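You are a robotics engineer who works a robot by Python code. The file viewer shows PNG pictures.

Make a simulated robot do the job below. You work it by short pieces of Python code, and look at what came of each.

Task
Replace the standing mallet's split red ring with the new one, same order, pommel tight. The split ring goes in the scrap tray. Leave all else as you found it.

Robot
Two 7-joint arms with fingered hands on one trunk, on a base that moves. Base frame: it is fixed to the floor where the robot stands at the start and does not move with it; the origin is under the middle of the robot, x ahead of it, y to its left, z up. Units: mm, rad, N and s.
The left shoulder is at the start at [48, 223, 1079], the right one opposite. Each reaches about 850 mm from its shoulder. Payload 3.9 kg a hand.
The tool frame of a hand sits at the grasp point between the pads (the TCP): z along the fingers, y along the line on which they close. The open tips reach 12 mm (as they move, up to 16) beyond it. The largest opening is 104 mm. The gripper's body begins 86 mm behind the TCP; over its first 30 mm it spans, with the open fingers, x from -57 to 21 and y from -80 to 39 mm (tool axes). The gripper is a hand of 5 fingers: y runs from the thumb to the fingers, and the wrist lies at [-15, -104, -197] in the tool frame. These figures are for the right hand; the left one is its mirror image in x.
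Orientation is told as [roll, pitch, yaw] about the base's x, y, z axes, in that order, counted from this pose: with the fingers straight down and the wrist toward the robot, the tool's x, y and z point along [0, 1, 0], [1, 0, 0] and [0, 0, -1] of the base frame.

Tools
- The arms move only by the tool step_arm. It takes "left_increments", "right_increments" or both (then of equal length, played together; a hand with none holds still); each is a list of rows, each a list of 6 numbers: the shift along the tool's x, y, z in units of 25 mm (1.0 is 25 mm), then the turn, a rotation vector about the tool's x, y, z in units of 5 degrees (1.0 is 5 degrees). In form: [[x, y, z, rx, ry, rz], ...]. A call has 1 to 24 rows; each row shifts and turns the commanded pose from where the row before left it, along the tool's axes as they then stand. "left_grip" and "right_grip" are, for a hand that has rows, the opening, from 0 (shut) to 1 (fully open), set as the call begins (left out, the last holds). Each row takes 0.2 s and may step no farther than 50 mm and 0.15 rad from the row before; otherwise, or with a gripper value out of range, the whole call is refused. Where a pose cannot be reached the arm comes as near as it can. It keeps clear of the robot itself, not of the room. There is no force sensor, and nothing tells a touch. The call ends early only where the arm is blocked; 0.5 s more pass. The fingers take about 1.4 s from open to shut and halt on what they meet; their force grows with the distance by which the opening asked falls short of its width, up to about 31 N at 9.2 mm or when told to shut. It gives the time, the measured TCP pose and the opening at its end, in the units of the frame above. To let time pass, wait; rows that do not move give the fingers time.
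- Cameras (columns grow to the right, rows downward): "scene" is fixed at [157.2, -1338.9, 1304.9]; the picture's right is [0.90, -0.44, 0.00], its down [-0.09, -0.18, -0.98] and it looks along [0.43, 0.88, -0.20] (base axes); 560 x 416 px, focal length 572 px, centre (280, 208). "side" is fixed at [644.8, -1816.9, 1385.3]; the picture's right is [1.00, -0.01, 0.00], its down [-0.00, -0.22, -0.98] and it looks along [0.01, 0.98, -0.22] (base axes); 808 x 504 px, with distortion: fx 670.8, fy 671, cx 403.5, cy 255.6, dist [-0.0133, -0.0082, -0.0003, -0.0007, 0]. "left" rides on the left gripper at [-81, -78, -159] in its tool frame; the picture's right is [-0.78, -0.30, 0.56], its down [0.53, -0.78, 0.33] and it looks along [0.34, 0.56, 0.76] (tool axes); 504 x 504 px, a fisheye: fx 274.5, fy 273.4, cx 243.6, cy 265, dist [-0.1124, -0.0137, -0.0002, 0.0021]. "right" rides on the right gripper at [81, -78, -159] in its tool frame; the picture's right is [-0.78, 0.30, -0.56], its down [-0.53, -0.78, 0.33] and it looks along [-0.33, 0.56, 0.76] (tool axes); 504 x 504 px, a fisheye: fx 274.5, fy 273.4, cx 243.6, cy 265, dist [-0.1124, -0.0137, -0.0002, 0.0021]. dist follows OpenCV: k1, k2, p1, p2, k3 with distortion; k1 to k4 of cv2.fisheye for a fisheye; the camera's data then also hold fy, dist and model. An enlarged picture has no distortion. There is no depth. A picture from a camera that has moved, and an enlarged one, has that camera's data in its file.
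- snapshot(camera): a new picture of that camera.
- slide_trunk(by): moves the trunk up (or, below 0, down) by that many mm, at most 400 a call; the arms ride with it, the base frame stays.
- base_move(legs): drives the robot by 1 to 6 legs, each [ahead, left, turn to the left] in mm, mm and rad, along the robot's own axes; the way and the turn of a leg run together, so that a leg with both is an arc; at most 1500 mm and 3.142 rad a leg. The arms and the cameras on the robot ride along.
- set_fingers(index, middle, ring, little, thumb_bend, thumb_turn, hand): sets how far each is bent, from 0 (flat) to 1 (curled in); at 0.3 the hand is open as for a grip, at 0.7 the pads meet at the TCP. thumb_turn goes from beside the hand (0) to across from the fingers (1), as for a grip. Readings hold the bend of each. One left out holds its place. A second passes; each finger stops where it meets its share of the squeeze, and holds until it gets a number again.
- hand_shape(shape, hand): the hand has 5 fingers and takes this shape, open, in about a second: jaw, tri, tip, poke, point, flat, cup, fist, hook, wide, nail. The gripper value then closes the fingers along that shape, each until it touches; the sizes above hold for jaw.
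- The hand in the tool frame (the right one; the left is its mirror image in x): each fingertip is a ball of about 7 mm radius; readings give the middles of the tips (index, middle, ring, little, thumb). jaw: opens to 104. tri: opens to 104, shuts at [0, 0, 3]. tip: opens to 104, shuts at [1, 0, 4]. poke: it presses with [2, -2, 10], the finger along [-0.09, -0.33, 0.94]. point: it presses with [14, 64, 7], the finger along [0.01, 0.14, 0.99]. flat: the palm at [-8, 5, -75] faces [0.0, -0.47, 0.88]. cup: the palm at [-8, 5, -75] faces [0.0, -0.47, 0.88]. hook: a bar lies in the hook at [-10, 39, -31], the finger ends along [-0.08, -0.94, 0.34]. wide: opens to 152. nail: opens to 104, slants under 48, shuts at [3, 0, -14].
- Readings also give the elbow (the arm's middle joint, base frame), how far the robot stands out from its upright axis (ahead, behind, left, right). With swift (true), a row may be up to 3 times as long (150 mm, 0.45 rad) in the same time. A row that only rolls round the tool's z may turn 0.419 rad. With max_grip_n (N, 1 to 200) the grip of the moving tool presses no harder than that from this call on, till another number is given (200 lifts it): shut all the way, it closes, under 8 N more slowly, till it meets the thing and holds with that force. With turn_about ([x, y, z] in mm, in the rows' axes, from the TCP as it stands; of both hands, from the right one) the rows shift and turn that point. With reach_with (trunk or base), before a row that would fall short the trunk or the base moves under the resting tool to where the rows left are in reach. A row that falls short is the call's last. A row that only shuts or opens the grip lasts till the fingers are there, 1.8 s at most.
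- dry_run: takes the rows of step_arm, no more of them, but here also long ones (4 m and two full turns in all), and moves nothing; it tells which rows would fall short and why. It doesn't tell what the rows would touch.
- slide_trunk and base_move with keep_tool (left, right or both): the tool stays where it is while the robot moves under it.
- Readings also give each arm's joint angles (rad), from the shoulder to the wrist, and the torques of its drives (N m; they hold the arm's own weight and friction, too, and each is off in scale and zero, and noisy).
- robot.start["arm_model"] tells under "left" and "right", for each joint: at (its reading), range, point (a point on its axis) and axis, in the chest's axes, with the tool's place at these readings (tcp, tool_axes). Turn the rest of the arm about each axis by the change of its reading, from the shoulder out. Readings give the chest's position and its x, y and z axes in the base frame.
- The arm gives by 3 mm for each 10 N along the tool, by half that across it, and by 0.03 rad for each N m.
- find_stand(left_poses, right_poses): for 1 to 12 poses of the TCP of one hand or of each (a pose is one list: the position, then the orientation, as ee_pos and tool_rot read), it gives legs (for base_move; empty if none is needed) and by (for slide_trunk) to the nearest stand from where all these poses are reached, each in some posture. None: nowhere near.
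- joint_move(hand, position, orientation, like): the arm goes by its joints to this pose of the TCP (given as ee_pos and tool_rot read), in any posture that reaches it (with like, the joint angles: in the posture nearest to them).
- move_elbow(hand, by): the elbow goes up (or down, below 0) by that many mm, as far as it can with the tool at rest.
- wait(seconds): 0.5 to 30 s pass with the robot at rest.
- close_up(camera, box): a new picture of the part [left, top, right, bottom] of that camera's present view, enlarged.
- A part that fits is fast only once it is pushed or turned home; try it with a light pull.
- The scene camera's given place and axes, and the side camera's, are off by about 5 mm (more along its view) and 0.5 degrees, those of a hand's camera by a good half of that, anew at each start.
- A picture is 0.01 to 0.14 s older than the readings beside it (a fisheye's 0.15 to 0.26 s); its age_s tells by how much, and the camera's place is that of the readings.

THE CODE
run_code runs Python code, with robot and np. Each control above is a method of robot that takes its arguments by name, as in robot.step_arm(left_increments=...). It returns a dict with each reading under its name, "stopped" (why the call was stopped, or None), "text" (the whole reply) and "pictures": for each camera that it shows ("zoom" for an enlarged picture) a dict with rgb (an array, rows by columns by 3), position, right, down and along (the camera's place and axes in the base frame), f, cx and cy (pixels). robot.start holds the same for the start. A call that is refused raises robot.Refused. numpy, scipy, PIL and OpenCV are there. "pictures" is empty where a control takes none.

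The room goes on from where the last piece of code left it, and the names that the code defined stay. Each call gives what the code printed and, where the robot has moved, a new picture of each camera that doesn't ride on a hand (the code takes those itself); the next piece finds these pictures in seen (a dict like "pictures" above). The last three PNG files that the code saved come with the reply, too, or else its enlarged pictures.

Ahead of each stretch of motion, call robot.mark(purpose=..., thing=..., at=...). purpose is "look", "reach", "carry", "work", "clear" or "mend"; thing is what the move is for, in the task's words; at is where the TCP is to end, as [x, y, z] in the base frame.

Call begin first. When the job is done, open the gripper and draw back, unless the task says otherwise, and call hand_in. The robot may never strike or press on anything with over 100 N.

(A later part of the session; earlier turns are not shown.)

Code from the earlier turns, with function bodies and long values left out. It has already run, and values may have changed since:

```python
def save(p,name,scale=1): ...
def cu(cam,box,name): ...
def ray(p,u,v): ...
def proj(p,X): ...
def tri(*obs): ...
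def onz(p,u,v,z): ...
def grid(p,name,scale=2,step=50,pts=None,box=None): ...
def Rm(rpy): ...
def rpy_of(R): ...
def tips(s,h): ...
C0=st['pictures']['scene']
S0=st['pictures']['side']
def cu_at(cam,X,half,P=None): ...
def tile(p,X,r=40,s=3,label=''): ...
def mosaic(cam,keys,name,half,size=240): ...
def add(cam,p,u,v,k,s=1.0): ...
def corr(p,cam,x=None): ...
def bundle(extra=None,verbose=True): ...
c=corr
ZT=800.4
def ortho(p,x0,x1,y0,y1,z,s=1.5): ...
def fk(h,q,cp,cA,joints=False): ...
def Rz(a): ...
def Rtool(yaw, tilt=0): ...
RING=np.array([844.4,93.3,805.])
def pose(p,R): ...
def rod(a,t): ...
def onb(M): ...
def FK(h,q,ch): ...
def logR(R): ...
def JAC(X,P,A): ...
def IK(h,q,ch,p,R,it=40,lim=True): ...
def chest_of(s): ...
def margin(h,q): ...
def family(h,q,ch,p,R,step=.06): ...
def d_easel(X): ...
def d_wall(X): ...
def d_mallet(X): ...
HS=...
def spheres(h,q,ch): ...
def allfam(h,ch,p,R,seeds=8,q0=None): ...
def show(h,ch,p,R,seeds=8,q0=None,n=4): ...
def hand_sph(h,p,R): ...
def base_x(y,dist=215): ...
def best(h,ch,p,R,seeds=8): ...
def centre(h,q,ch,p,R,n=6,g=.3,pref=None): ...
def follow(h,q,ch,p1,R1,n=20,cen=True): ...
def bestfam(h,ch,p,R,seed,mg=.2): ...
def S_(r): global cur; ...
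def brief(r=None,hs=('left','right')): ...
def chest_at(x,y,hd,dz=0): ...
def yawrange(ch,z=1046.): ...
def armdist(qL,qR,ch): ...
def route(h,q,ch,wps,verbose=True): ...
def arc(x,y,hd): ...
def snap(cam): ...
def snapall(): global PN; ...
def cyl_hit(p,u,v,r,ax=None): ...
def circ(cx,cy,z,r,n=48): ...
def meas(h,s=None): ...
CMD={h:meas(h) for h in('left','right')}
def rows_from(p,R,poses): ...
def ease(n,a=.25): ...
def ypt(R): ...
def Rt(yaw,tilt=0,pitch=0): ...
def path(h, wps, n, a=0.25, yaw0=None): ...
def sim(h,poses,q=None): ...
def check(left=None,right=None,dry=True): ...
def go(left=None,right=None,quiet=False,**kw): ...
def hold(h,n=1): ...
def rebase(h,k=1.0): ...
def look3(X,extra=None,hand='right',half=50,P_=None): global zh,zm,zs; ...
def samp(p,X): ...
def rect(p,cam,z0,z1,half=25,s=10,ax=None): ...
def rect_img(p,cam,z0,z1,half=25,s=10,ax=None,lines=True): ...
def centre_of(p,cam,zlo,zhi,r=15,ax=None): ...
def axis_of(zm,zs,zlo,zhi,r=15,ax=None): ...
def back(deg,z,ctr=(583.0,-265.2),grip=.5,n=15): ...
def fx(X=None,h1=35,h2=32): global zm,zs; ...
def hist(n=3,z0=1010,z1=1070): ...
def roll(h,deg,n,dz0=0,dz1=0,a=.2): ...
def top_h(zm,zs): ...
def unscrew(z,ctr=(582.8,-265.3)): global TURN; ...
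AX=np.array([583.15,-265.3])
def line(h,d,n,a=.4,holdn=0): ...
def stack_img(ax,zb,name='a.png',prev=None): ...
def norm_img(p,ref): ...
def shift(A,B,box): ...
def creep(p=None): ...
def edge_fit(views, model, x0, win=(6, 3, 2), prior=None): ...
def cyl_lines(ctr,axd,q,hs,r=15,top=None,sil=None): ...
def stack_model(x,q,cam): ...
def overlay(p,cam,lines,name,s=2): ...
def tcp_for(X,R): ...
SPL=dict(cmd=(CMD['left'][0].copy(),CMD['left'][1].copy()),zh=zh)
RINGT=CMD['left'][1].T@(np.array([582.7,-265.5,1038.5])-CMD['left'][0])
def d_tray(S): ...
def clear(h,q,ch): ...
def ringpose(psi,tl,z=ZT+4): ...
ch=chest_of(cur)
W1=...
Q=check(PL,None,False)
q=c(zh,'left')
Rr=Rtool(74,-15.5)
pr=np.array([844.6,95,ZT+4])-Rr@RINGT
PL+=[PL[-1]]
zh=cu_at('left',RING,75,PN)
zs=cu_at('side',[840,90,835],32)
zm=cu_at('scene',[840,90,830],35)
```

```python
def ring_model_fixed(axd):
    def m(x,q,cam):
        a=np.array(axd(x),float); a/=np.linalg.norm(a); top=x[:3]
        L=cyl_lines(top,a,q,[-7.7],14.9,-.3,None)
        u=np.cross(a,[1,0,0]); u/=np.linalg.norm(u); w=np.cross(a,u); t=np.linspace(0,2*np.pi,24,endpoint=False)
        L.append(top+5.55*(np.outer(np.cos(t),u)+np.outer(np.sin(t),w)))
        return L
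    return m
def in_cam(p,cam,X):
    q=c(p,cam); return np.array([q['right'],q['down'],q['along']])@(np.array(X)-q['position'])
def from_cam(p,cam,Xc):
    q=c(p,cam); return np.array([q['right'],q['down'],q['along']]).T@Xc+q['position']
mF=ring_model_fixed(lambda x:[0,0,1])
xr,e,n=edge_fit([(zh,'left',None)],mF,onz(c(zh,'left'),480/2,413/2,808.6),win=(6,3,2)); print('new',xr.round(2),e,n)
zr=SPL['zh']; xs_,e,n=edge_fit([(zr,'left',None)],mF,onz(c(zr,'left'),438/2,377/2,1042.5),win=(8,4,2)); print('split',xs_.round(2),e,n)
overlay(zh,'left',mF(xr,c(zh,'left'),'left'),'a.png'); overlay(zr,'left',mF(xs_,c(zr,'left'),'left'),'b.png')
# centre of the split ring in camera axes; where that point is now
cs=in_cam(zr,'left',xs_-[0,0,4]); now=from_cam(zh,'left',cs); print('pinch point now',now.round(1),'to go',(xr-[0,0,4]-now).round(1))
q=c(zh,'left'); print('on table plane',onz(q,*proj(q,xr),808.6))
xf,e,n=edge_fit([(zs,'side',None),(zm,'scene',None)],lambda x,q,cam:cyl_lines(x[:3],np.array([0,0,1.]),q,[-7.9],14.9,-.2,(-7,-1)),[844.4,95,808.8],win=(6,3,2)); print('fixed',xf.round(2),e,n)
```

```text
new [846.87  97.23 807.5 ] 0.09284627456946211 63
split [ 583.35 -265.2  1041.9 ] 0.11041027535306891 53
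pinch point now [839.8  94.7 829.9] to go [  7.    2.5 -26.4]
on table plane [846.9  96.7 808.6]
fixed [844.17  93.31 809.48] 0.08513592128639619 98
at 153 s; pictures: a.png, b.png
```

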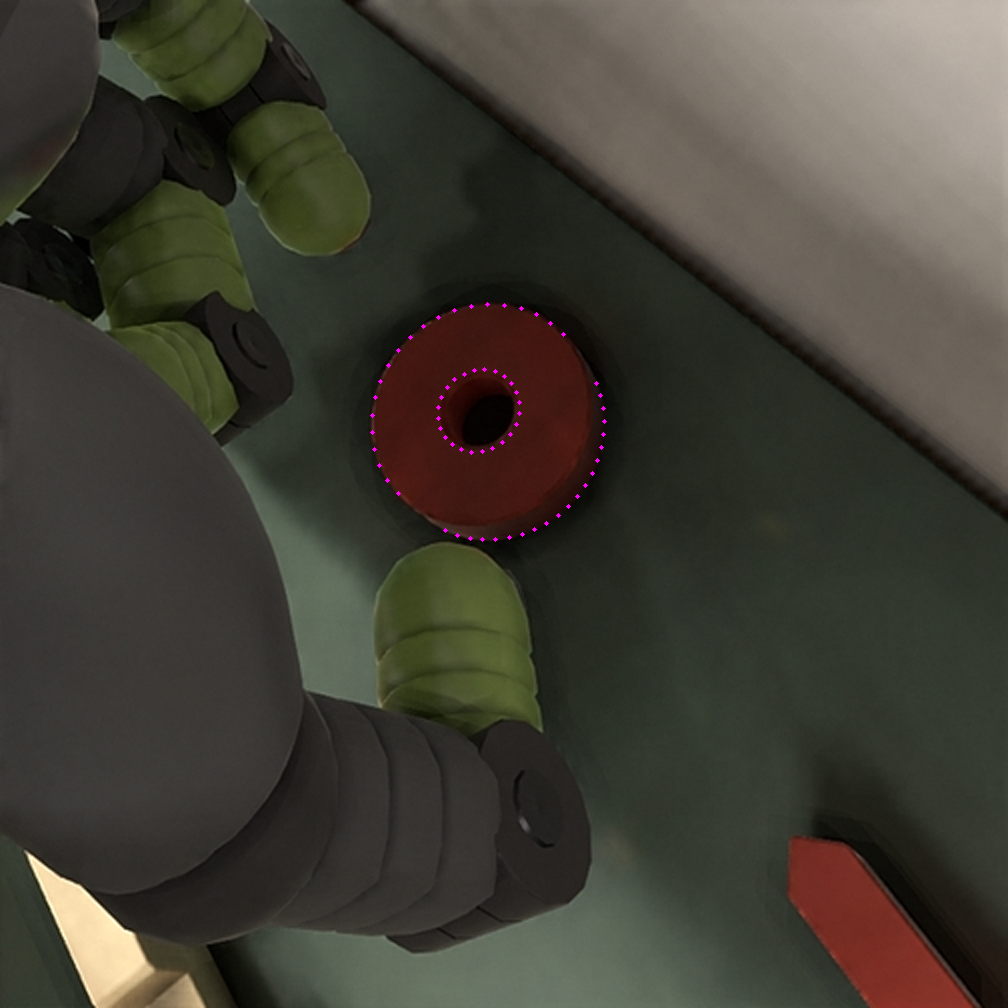

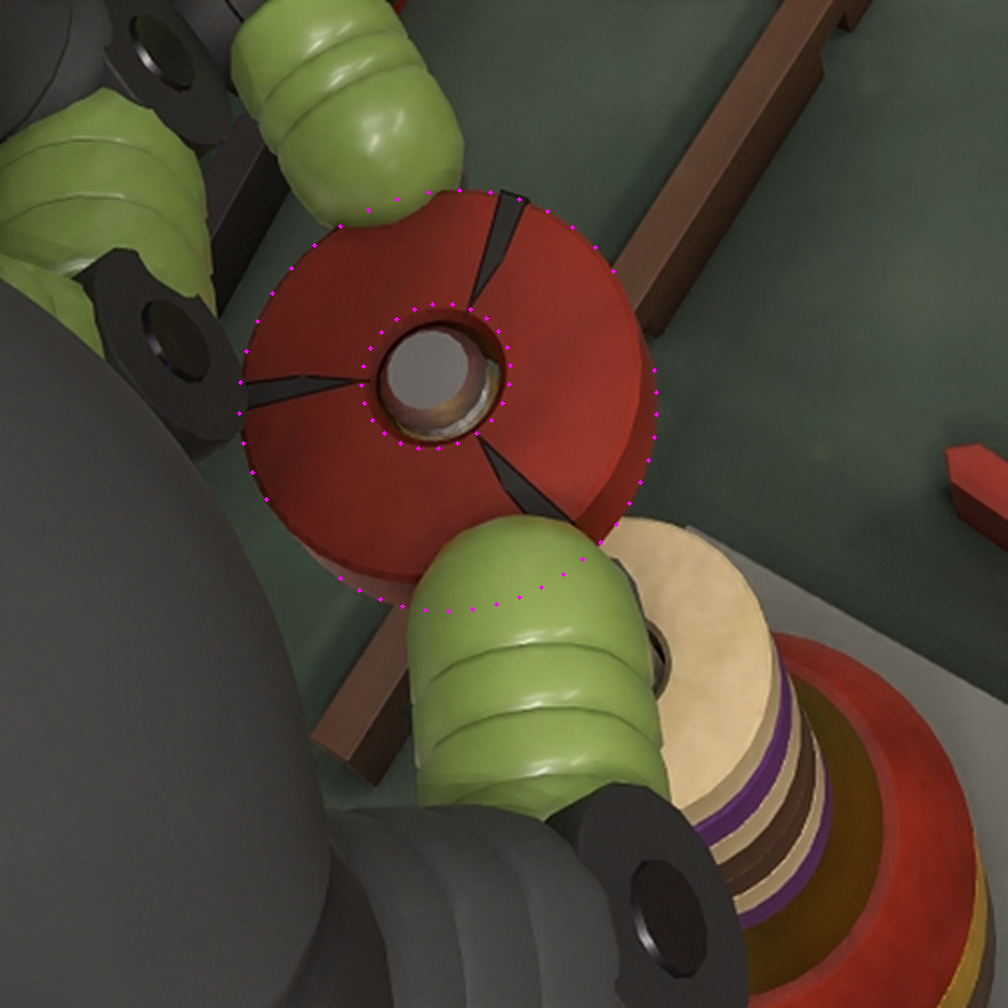

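```python
p,R=CMD['left']; d=np.array([5.35,1.3,0])
PL=[(p+d*f+[0,0,-z_],R) for f,z_ in[(.2,2.5),(.6,8),(.95,15),(1,20.5),(1,24),(1,25.2)]]
check(PL,None,False); t0=cur['left_joint torques']
go(PL,None); print(t0,cur['left_joint torques'])
def look_ring():
    global zh,zs,zm
    snapall(); zh=cu_at('left',RING,75,PN); grid(zh,'a.png',2,0)
    zs=cu_at('side',[840,90,830],32); grid(zs,'b.png',1.5,0)
    zm=cu_at('scene',[840,90,830],35); grid(zm,'c.png',2,0)
look_ring()
```

```text
left err 0.000 mg 0.05 [ 1.23  1.19 -1.99  1.69  0.78 -1.38  2.96] elb [ 683.  228. 1184.] {'easelArm': 46, 'easelHand': 92, 'wallArm': 75, 'wallHand': 3, 'mallet': 257} step 7.3 mm 0.000 rad
arm distance 342
left at [845.   94.5 794.2] [ 74.  -15.5   0.2] off [-1.4 -0.9 -0.7] [-0.16  0.08 -0.03] w 40.8 elb [676.6, 225.5, 1183.7] q [1.216, 1.199, -1.979, 1.698, 0.778, -1.384, 2.955]
[9.55, 4.48, 6.11, -0.12, -0.54, -0.59, 0.03] [8.86, 4.1, 5.75, -0.34, -0.42, -0.63, 0.1]
at 154 s; pictures: scene, side, a.png, b.png, c.png
```

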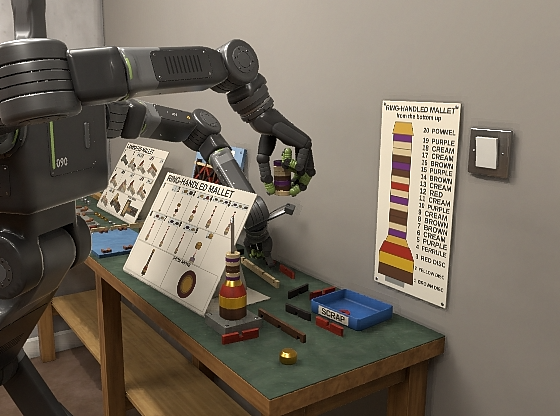

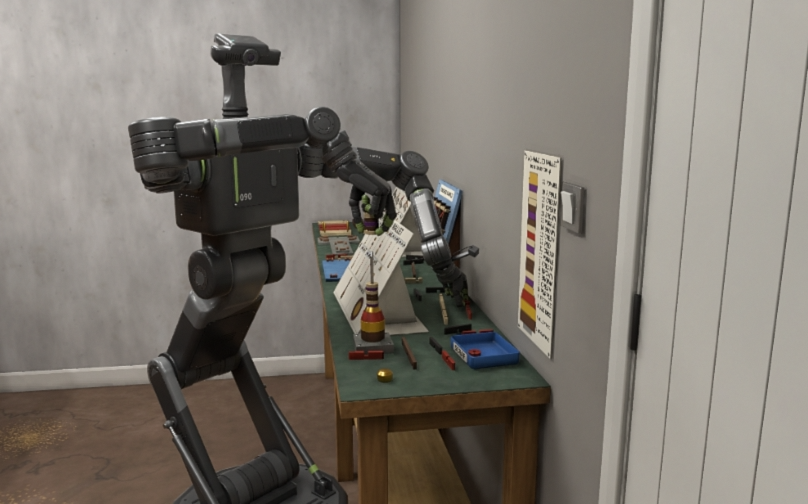

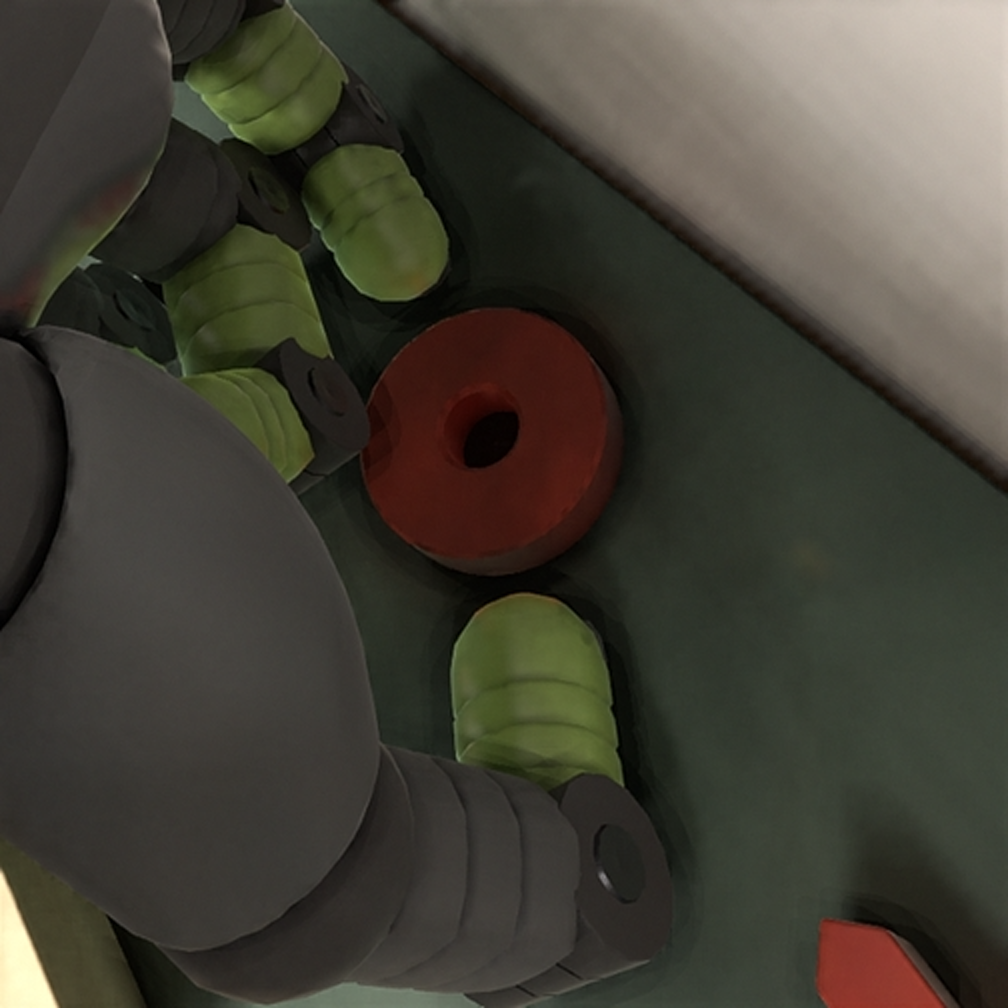

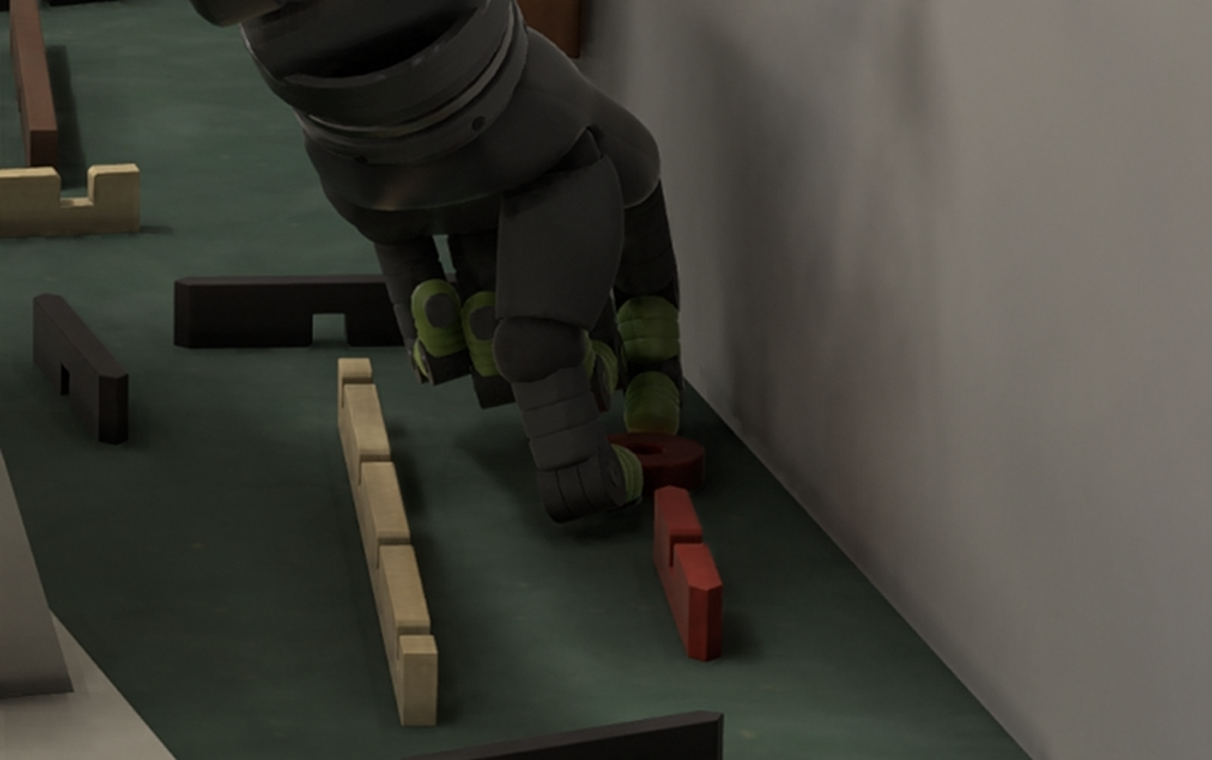

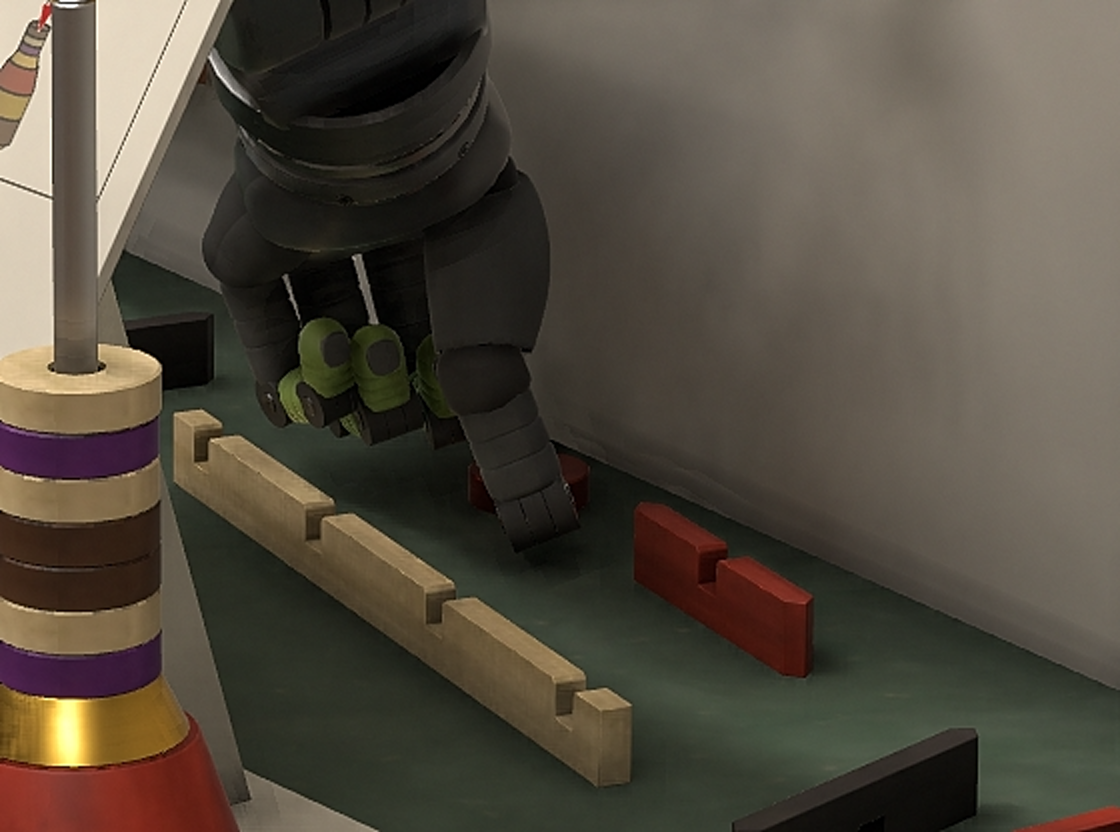

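```python
xr,e,n=edge_fit([(zh,'left',None)],mF,onz(c(zh,'left'),483/2,428/2,808.6),win=(6,3,2)); now=from_cam(zh,'left',cs); print('to go',(xr-[0,0,4]-now).round(1))
p,R=CMD['left']; d=2.4*np.array([.96,-.276,0])
go([(p+d*.7,R),(p+d+[0,0,-.9],R)],None)
go(hold('left'),None,left_grip=0,max_grip_n=5); print(cur['left_fingertips'],cur['left_joint torques'])
creep(); look_ring()
```

```text
to go [ 3.2  0.1 -1.3]
left at [846.8  92.4 793.3] [ 74.  -15.5   0.2] off [-1.9 -2.3 -0.7] [-0.16  0.08 -0.03] w 40.8 elb [681.7, 226.8, 1186.4] q [1.241, 1.187, -2.012, 1.684, 0.789, -1.37, 2.958]
left at [846.8  92.2 793. ] [ 74.  -15.5   0.3] off [-1.9 -2.5 -1. ] [-0.27  0.11 -0.03] w 26.7 elb [681.7, 226.8, 1186.4] q [1.239, 1.189, -2.011, 1.682, 0.789, -1.37, 2.957]
[[-2.9, 19.5, -13.2], [9.4, -3.9, -47.2], [25.0, -7.2, -56.0], [36.2, -7.3, -62.1], [-2.3, -24.0, -15.9]] [9.35, 4.69, 5.44, -0.45, -0.33, -0.64, 0.03]
{'top': array([-5.06, -1.95]), 'mid': array([-3.59, -1.45]), 'low': array([-0.28, -0.18]), 'index': array([-0.04, -0.05]), 'thumb': array([ 0.08, -0.27])}
at 156 s; pictures: scene, side, a.png, b.png, c.png
```

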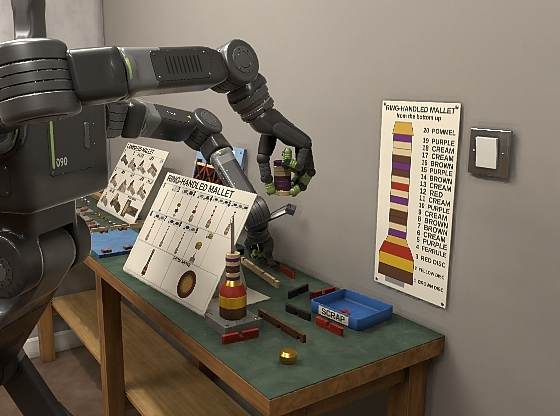

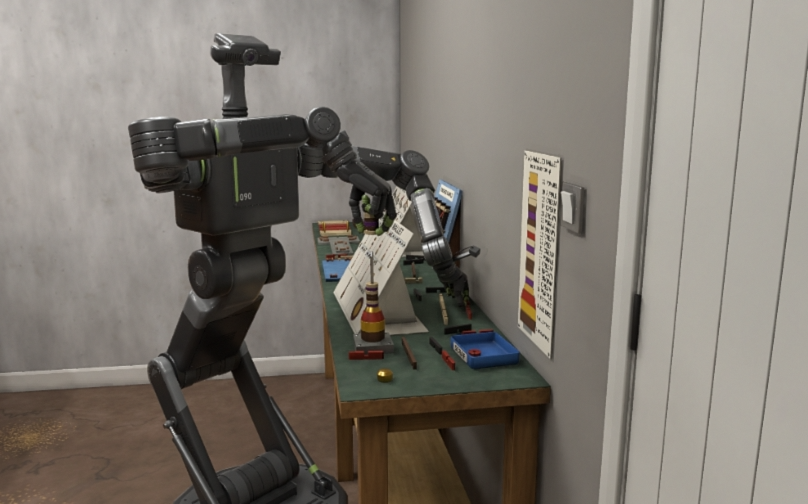

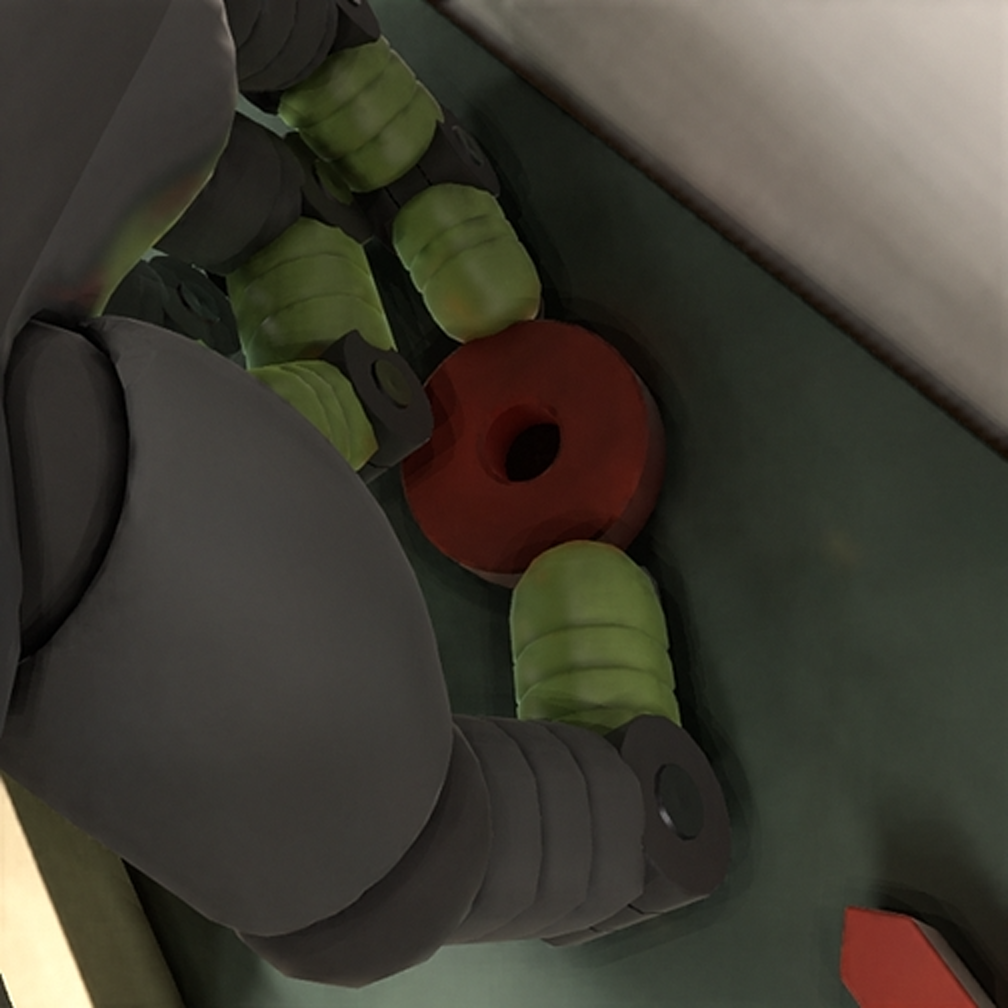

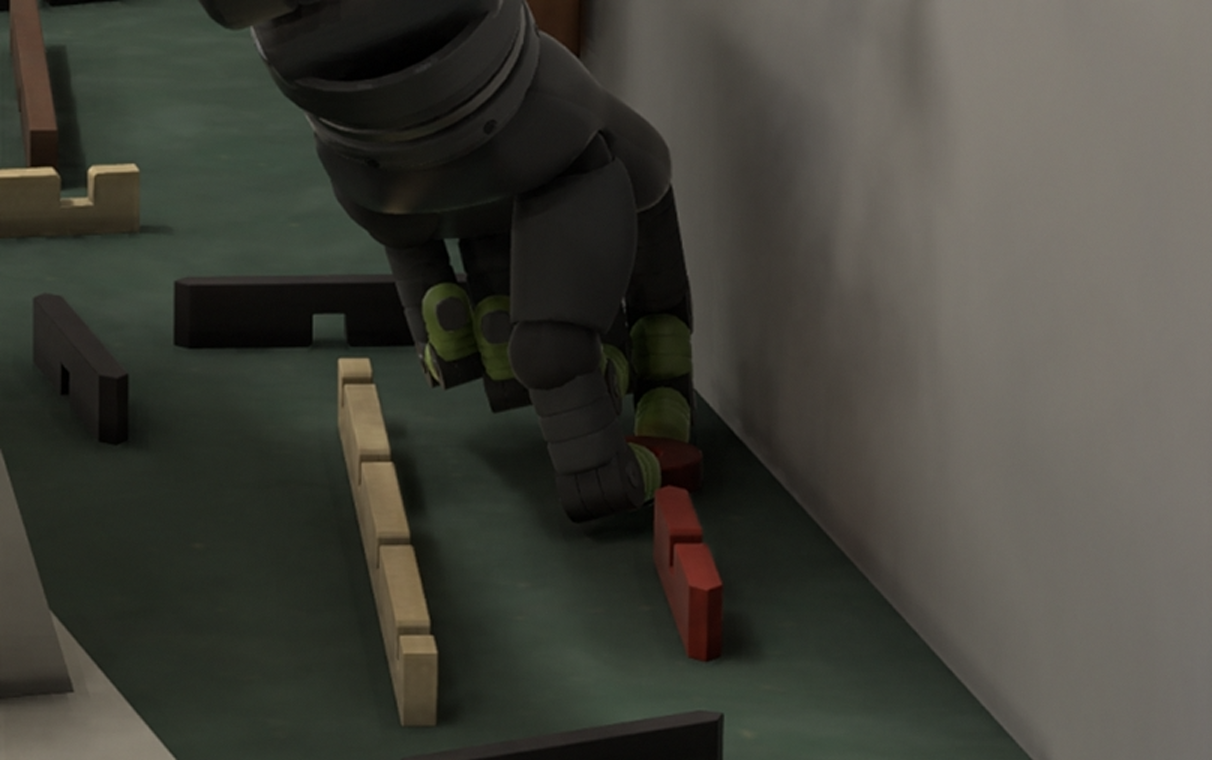

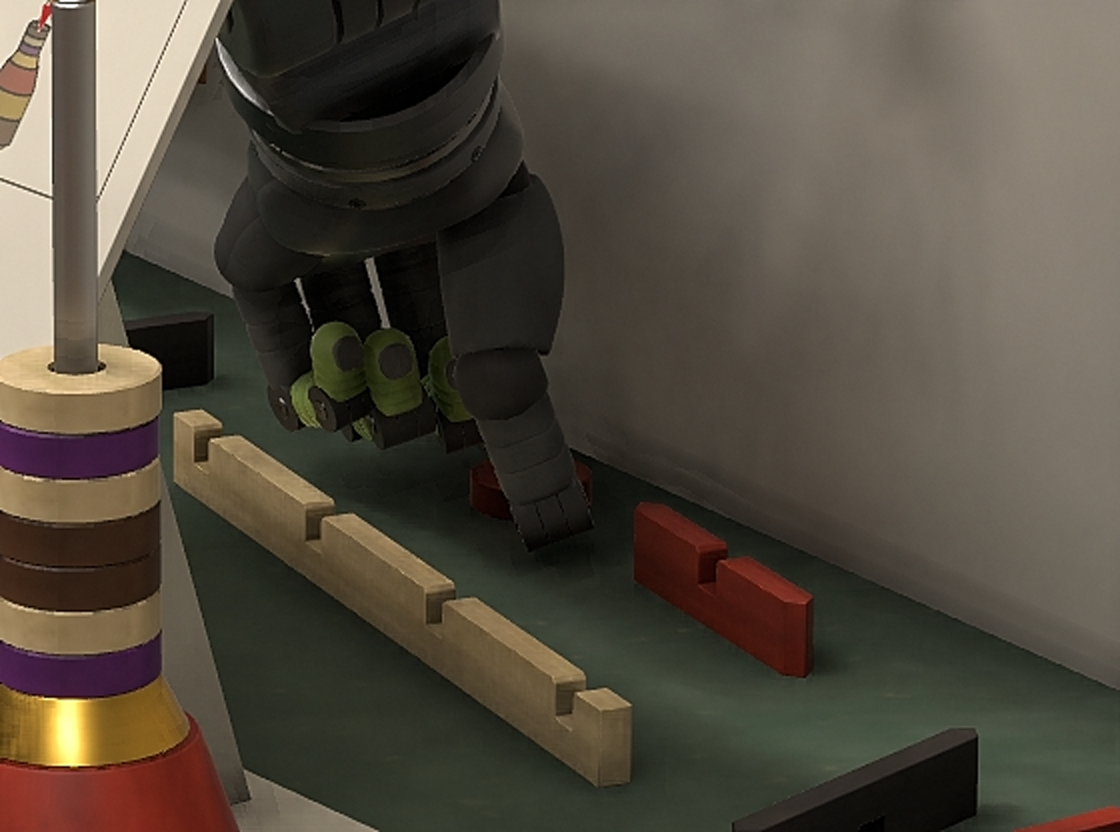

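```python
robot.mark(purpose='carry',thing='new red ring',at=[581,-268,960])
p,R=CMD['left']
go([(p,R)]+[(p+[-x_,0,z_],R) for x_,z_ in[(0,2),(.5,7),(2,15),(4,23),(5,28)]],None); print(cur['left_fingertips'])
look_ring()
```

```text
left at [843.1  93.7 821.6] [ 74.  -15.5   0.3] off [-0.6 -1.  -0.4] [-0.27  0.11 -0.03] w 24.4 elb [672.2, 238.0, 1196.6] q [1.283, 1.248, -1.984, 1.77, 0.792, -1.436, 2.927]
[[-2.9, 19.5, -13.2], [8.6, -3.2, -56.7], [25.6, -4.8, -64.1], [36.4, -5.9, -69.2], [-2.2, -21.5, -15.7]]
at 157 s; pictures: scene, side, a.png, b.png, c.png
```

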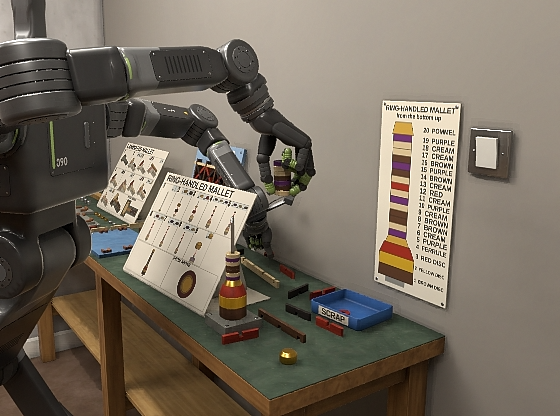

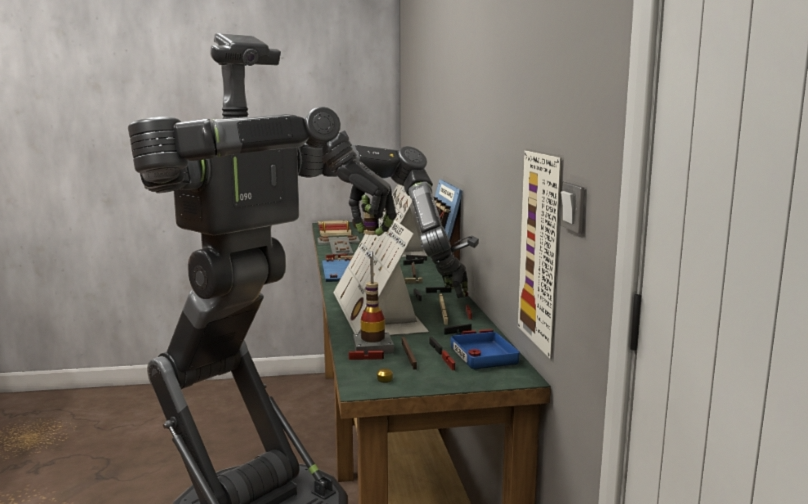

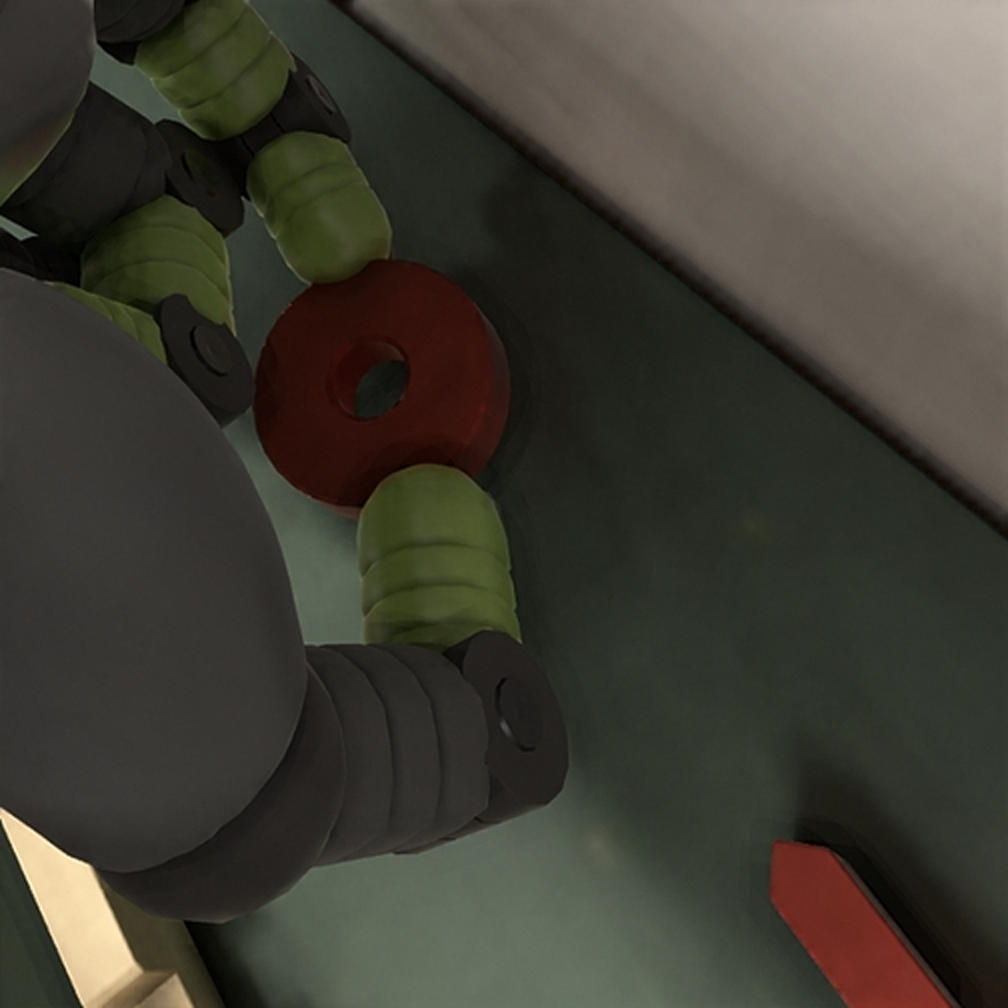

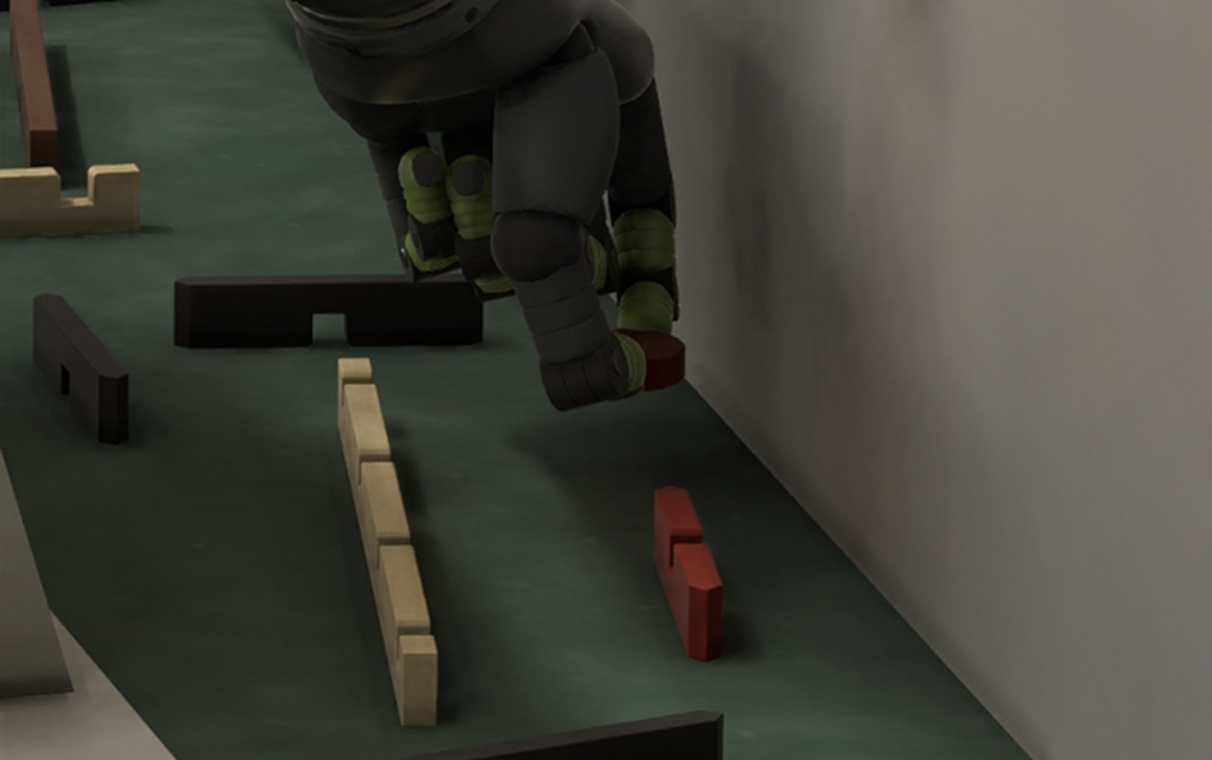

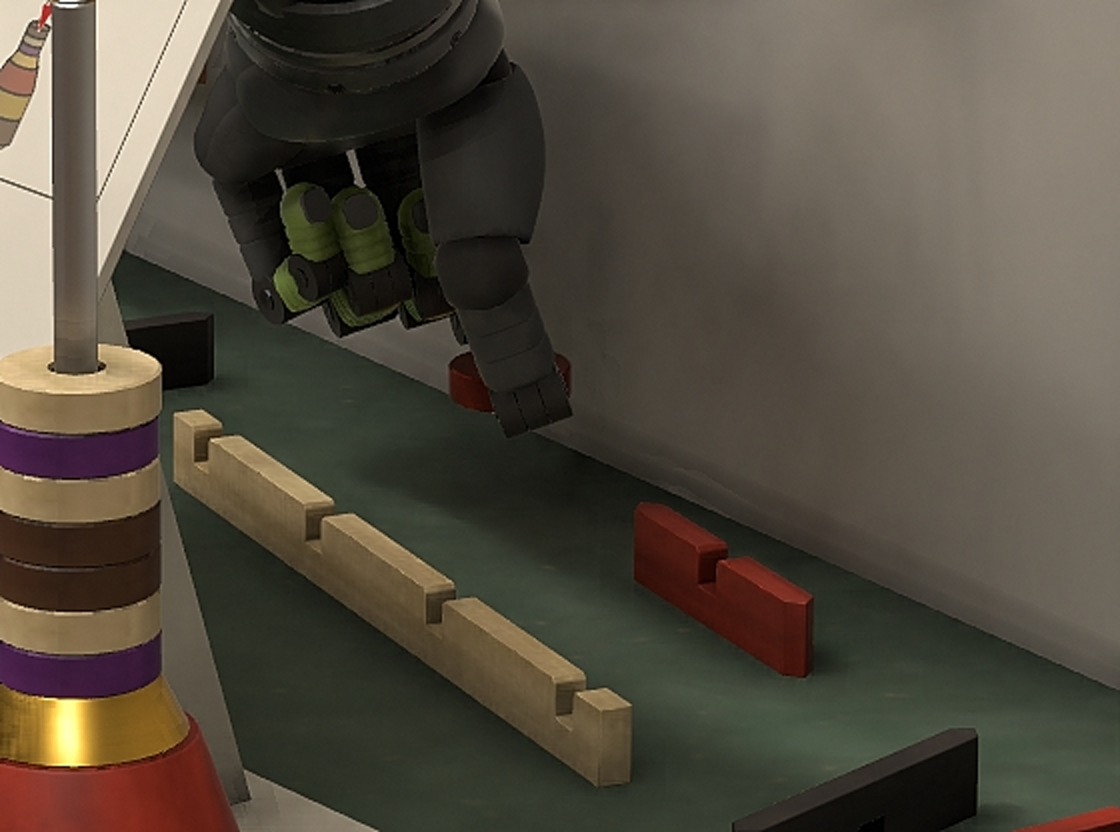

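```python
rebase('left',.6)
RmL=Rtool(-30,-15.5); pt=np.r_[AX,1057]-RmL@RINGT; print(pt)
W1=[(836,91,890,71,-15.5),(815,55,990,54,-15.5),(785,-80,1065,18,-15.5),(715,-225,1085,-15,-15.5),(612,-267,1066,-29,-15.5),(*pt,-30,-15.5)]
PL=path('left',W1,23,a=.17); PL+=[PL[-1]]; Q=check(PL,None)
ch=chest_of(cur)
for (p,R),q in list(zip(PL,Q['left']))[::2]: print(p.round(),int(ypt(R)[0]),q.round(2),{k:int(v) for k,v in clear('left',q,ch).items()})
```

```text
[ 582.39130828 -266.59351548 1045.73940213]
left err 0.000 mg 0.08 [ 1.66  0.73 -1.69  2.38  0.87 -1.44  1.99] elb [ 721.   74. 1259.] {'easelArm': 28, 'easelHand': 30, 'wallArm': 79, 'wallHand': 7, 'mallet': 103} step 40.0 mm 0.117 rad
arm distance 92
every row is in reach
left fingertips at the last pose, as now bent (base frame): [[599.0, -276.0, 1057.0], [591.0, -245.0, 1096.0], [597.0, -228.0, 1099.0], [604.0, -217.0, 1100.0], [565.0, -255.0, 1059.0]]
[843.  94. 829.] 73 [ 1.3   1.25 -1.98  1.79  0.79 -1.46  2.92] {'easelArm': 48, 'easelHand': 97, 'wallArm': 79, 'wallHand': 7, 'mallet': 257}
[837.  92. 880.] 71 [ 1.39  1.35 -1.94  1.92  0.8  -1.56  2.83] {'easelArm': 31, 'easelHand': 90, 'wallArm': 87, 'wallHand': 11, 'mallet': 254}
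[824.  75. 953.] 62 [ 1.53  1.46 -1.87  2.11  0.81 -1.68  2.63] {'easelArm': 40, 'easelHand': 64, 'wallArm': 112, 'wallHand': 18, 'mallet': 253}
[ 811.   43. 1003.] 49 [ 1.62  1.49 -1.8   2.24  0.82 -1.71  2.42] {'easelArm': 54, 'easelHand': 70, 'wallArm': 138, 'wallHand': 25, 'mallet': 256}
[ 802.   -0. 1035.] 37 [ 1.68  1.45 -1.75  2.28  0.86 -1.7   2.26] {'easelArm': 60, 'easelHand': 78, 'wallArm': 147, 'wallHand': 32, 'mallet': 252}
[ 792.  -51. 1057.] 25 [ 1.72  1.36 -1.71  2.28  0.9  -1.65  2.13] {'easelArm': 69, 'easelHand': 66, 'wallArm': 135, 'wallHand': 43, 'mallet': 245}
[ 778. -103. 1070.] 12 [ 1.74  1.27 -1.69  2.27  0.94 -1.57  2.01] {'easelArm': 76, 'easelHand': 46, 'wallArm': 122, 'wallHand': 62, 'mallet': 223}
[ 756. -163. 1080.] 0 [ 1.75  1.14 -1.67  2.23  0.97 -1.49  1.9 ] {'easelArm': 74, 'easelHand': 30, 'wallArm': 110, 'wallHand': 92, 'mallet': 195}
[ 724. -215. 1085.] -12 [ 1.75  1.02 -1.66  2.2   1.   -1.41  1.81] {'easelArm': 76, 'easelHand': 42, 'wallArm': 104, 'wallHand': 133, 'mallet': 170}
[ 670. -252. 1080.] -23 [ 1.73  0.9  -1.65  2.24  1.   -1.37  1.8 ] {'easelArm': 77, 'easelHand': 51, 'wallArm': 102, 'wallHand': 196, 'mallet': 141}
[ 605. -267. 1063.] -29 [ 1.7   0.78 -1.67  2.33  0.94 -1.41  1.91] {'easelArm': 75, 'easelHand': 67, 'wallArm': 105, 'wallHand': 260, 'mallet': 116}
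[ 582. -267. 1046.] -29 [ 1.66  0.73 -1.69  2.38  0.87 -1.44  1.99] {'easelArm': 72, 'easelHand': 70, 'wallArm': 107, 'wallHand': 282, 'mallet': 103}
at 157 s; pictures: scene, side
```

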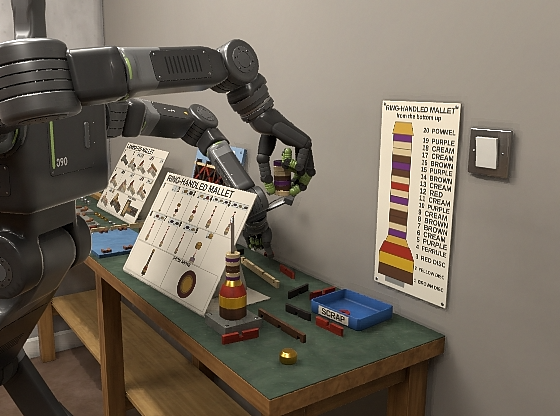

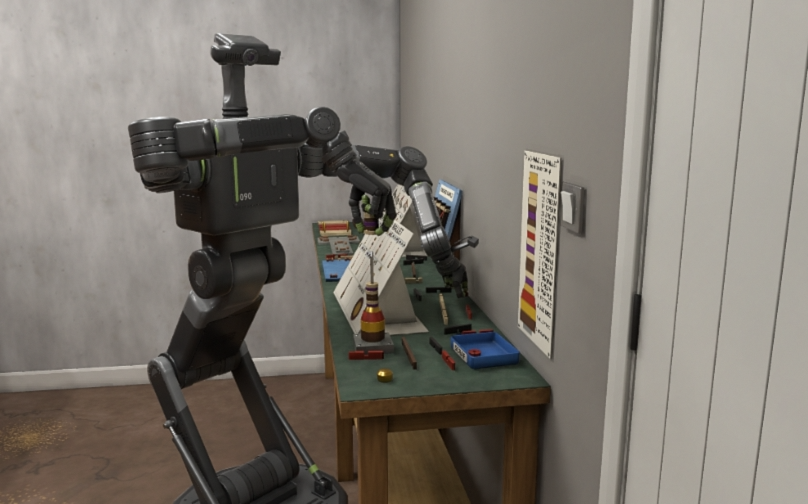

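```python
W1=[(836,91,890,71,-15.5),(815,55,990,54,-15.5),(790,-80,1070,18,-15.5),(720,-228,1092,-15,-15.5),(612,-267,1068,-29,-15.5),(*pt,-30,-15.5)]
PL=path('left',W1,23,a=.17); PL+=[PL[-1]]
go(PL,None); print(cur['left_fingertips'])
creep()
look3([*AX,1050],hand='left',half=45)
def ring_fit():
    pL,RL=meas('left'); g=pL+RL@RINGT+[0,0,4]
    mT=ring_model_fixed(lambda x:[x[3]/57.3,x[4]/57.3,1])
    xh,e,n=edge_fit([(zh,'left',None)],mT,[*g,0,0],win=(10,6,3,2),prior=lambda x:x[3:]/20); print('hand',xh.round(2),round(e,2),n)
    mS=lambda x,q,cam:cyl_lines(x[:3],np.array([x[3]/57.3,x[4]/57.3,1.]),q,[-7.9,-.3],14.9,-.2,(-7,-1))
    xf,e,n=edge_fit([(zs,'side',None),(zm,'scene',None)],mS,xh,win=(6,3,2),prior=lambda x:x[3:]/20); print('fixed',xf.round(2),round(e,2),n)
    overlay(zh,'left',mT(xh,c(zh,'left'),'left')+[circ(*AX,1042.6,2.8,12)],'a.png'); overlay(zm,'scene',mS(xf,c(zm,'scene'),'scene'),'b.png')
    print('rod',axis_of(zm,zs,1000,1025,3.9)); return xh,xf
xh,xf=ring_fit()
```

```text
left at [ 582.9 -267.4 1045. ] [-29.8 -15.6  -0.3] off [ 0.5 -0.8 -0.7] [-0.22 -0.21  0.26] w 24.4 elb [717.8, 73.4, 1257.8] q [1.662, 0.744, -1.693, 2.386, 0.864, -1.447, 1.993]
[[-2.9, 19.5, -13.2], [8.6, -3.2, -56.7], [25.3, -5.0, -64.4], [36.4, -5.9, -69.2], [-2.6, -21.5, -15.1]]
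{'top': array([-6.9 , -2.89]), 'mid': array([-4.95, -1.95]), 'low': array([-0.33, -0.1 ]), 'index': array([-0.02, -0.06]), 'thumb': array([ 0.1 , -0.36])}
hand [ 5.82040e+02 -2.65540e+02  1.06122e+03  3.14000e+00  6.10000e-01] 0.07 50
fixed [ 5.82880e+02 -2.65130e+02  1.06005e+03  3.50000e-01  1.39000e+00] 0.04 116
rod (array([ 583.11, -265.54]), np.float64(4.0), np.float64(3.9))
at 163 s; pictures: scene, side, c.png, a.png, b.png
```

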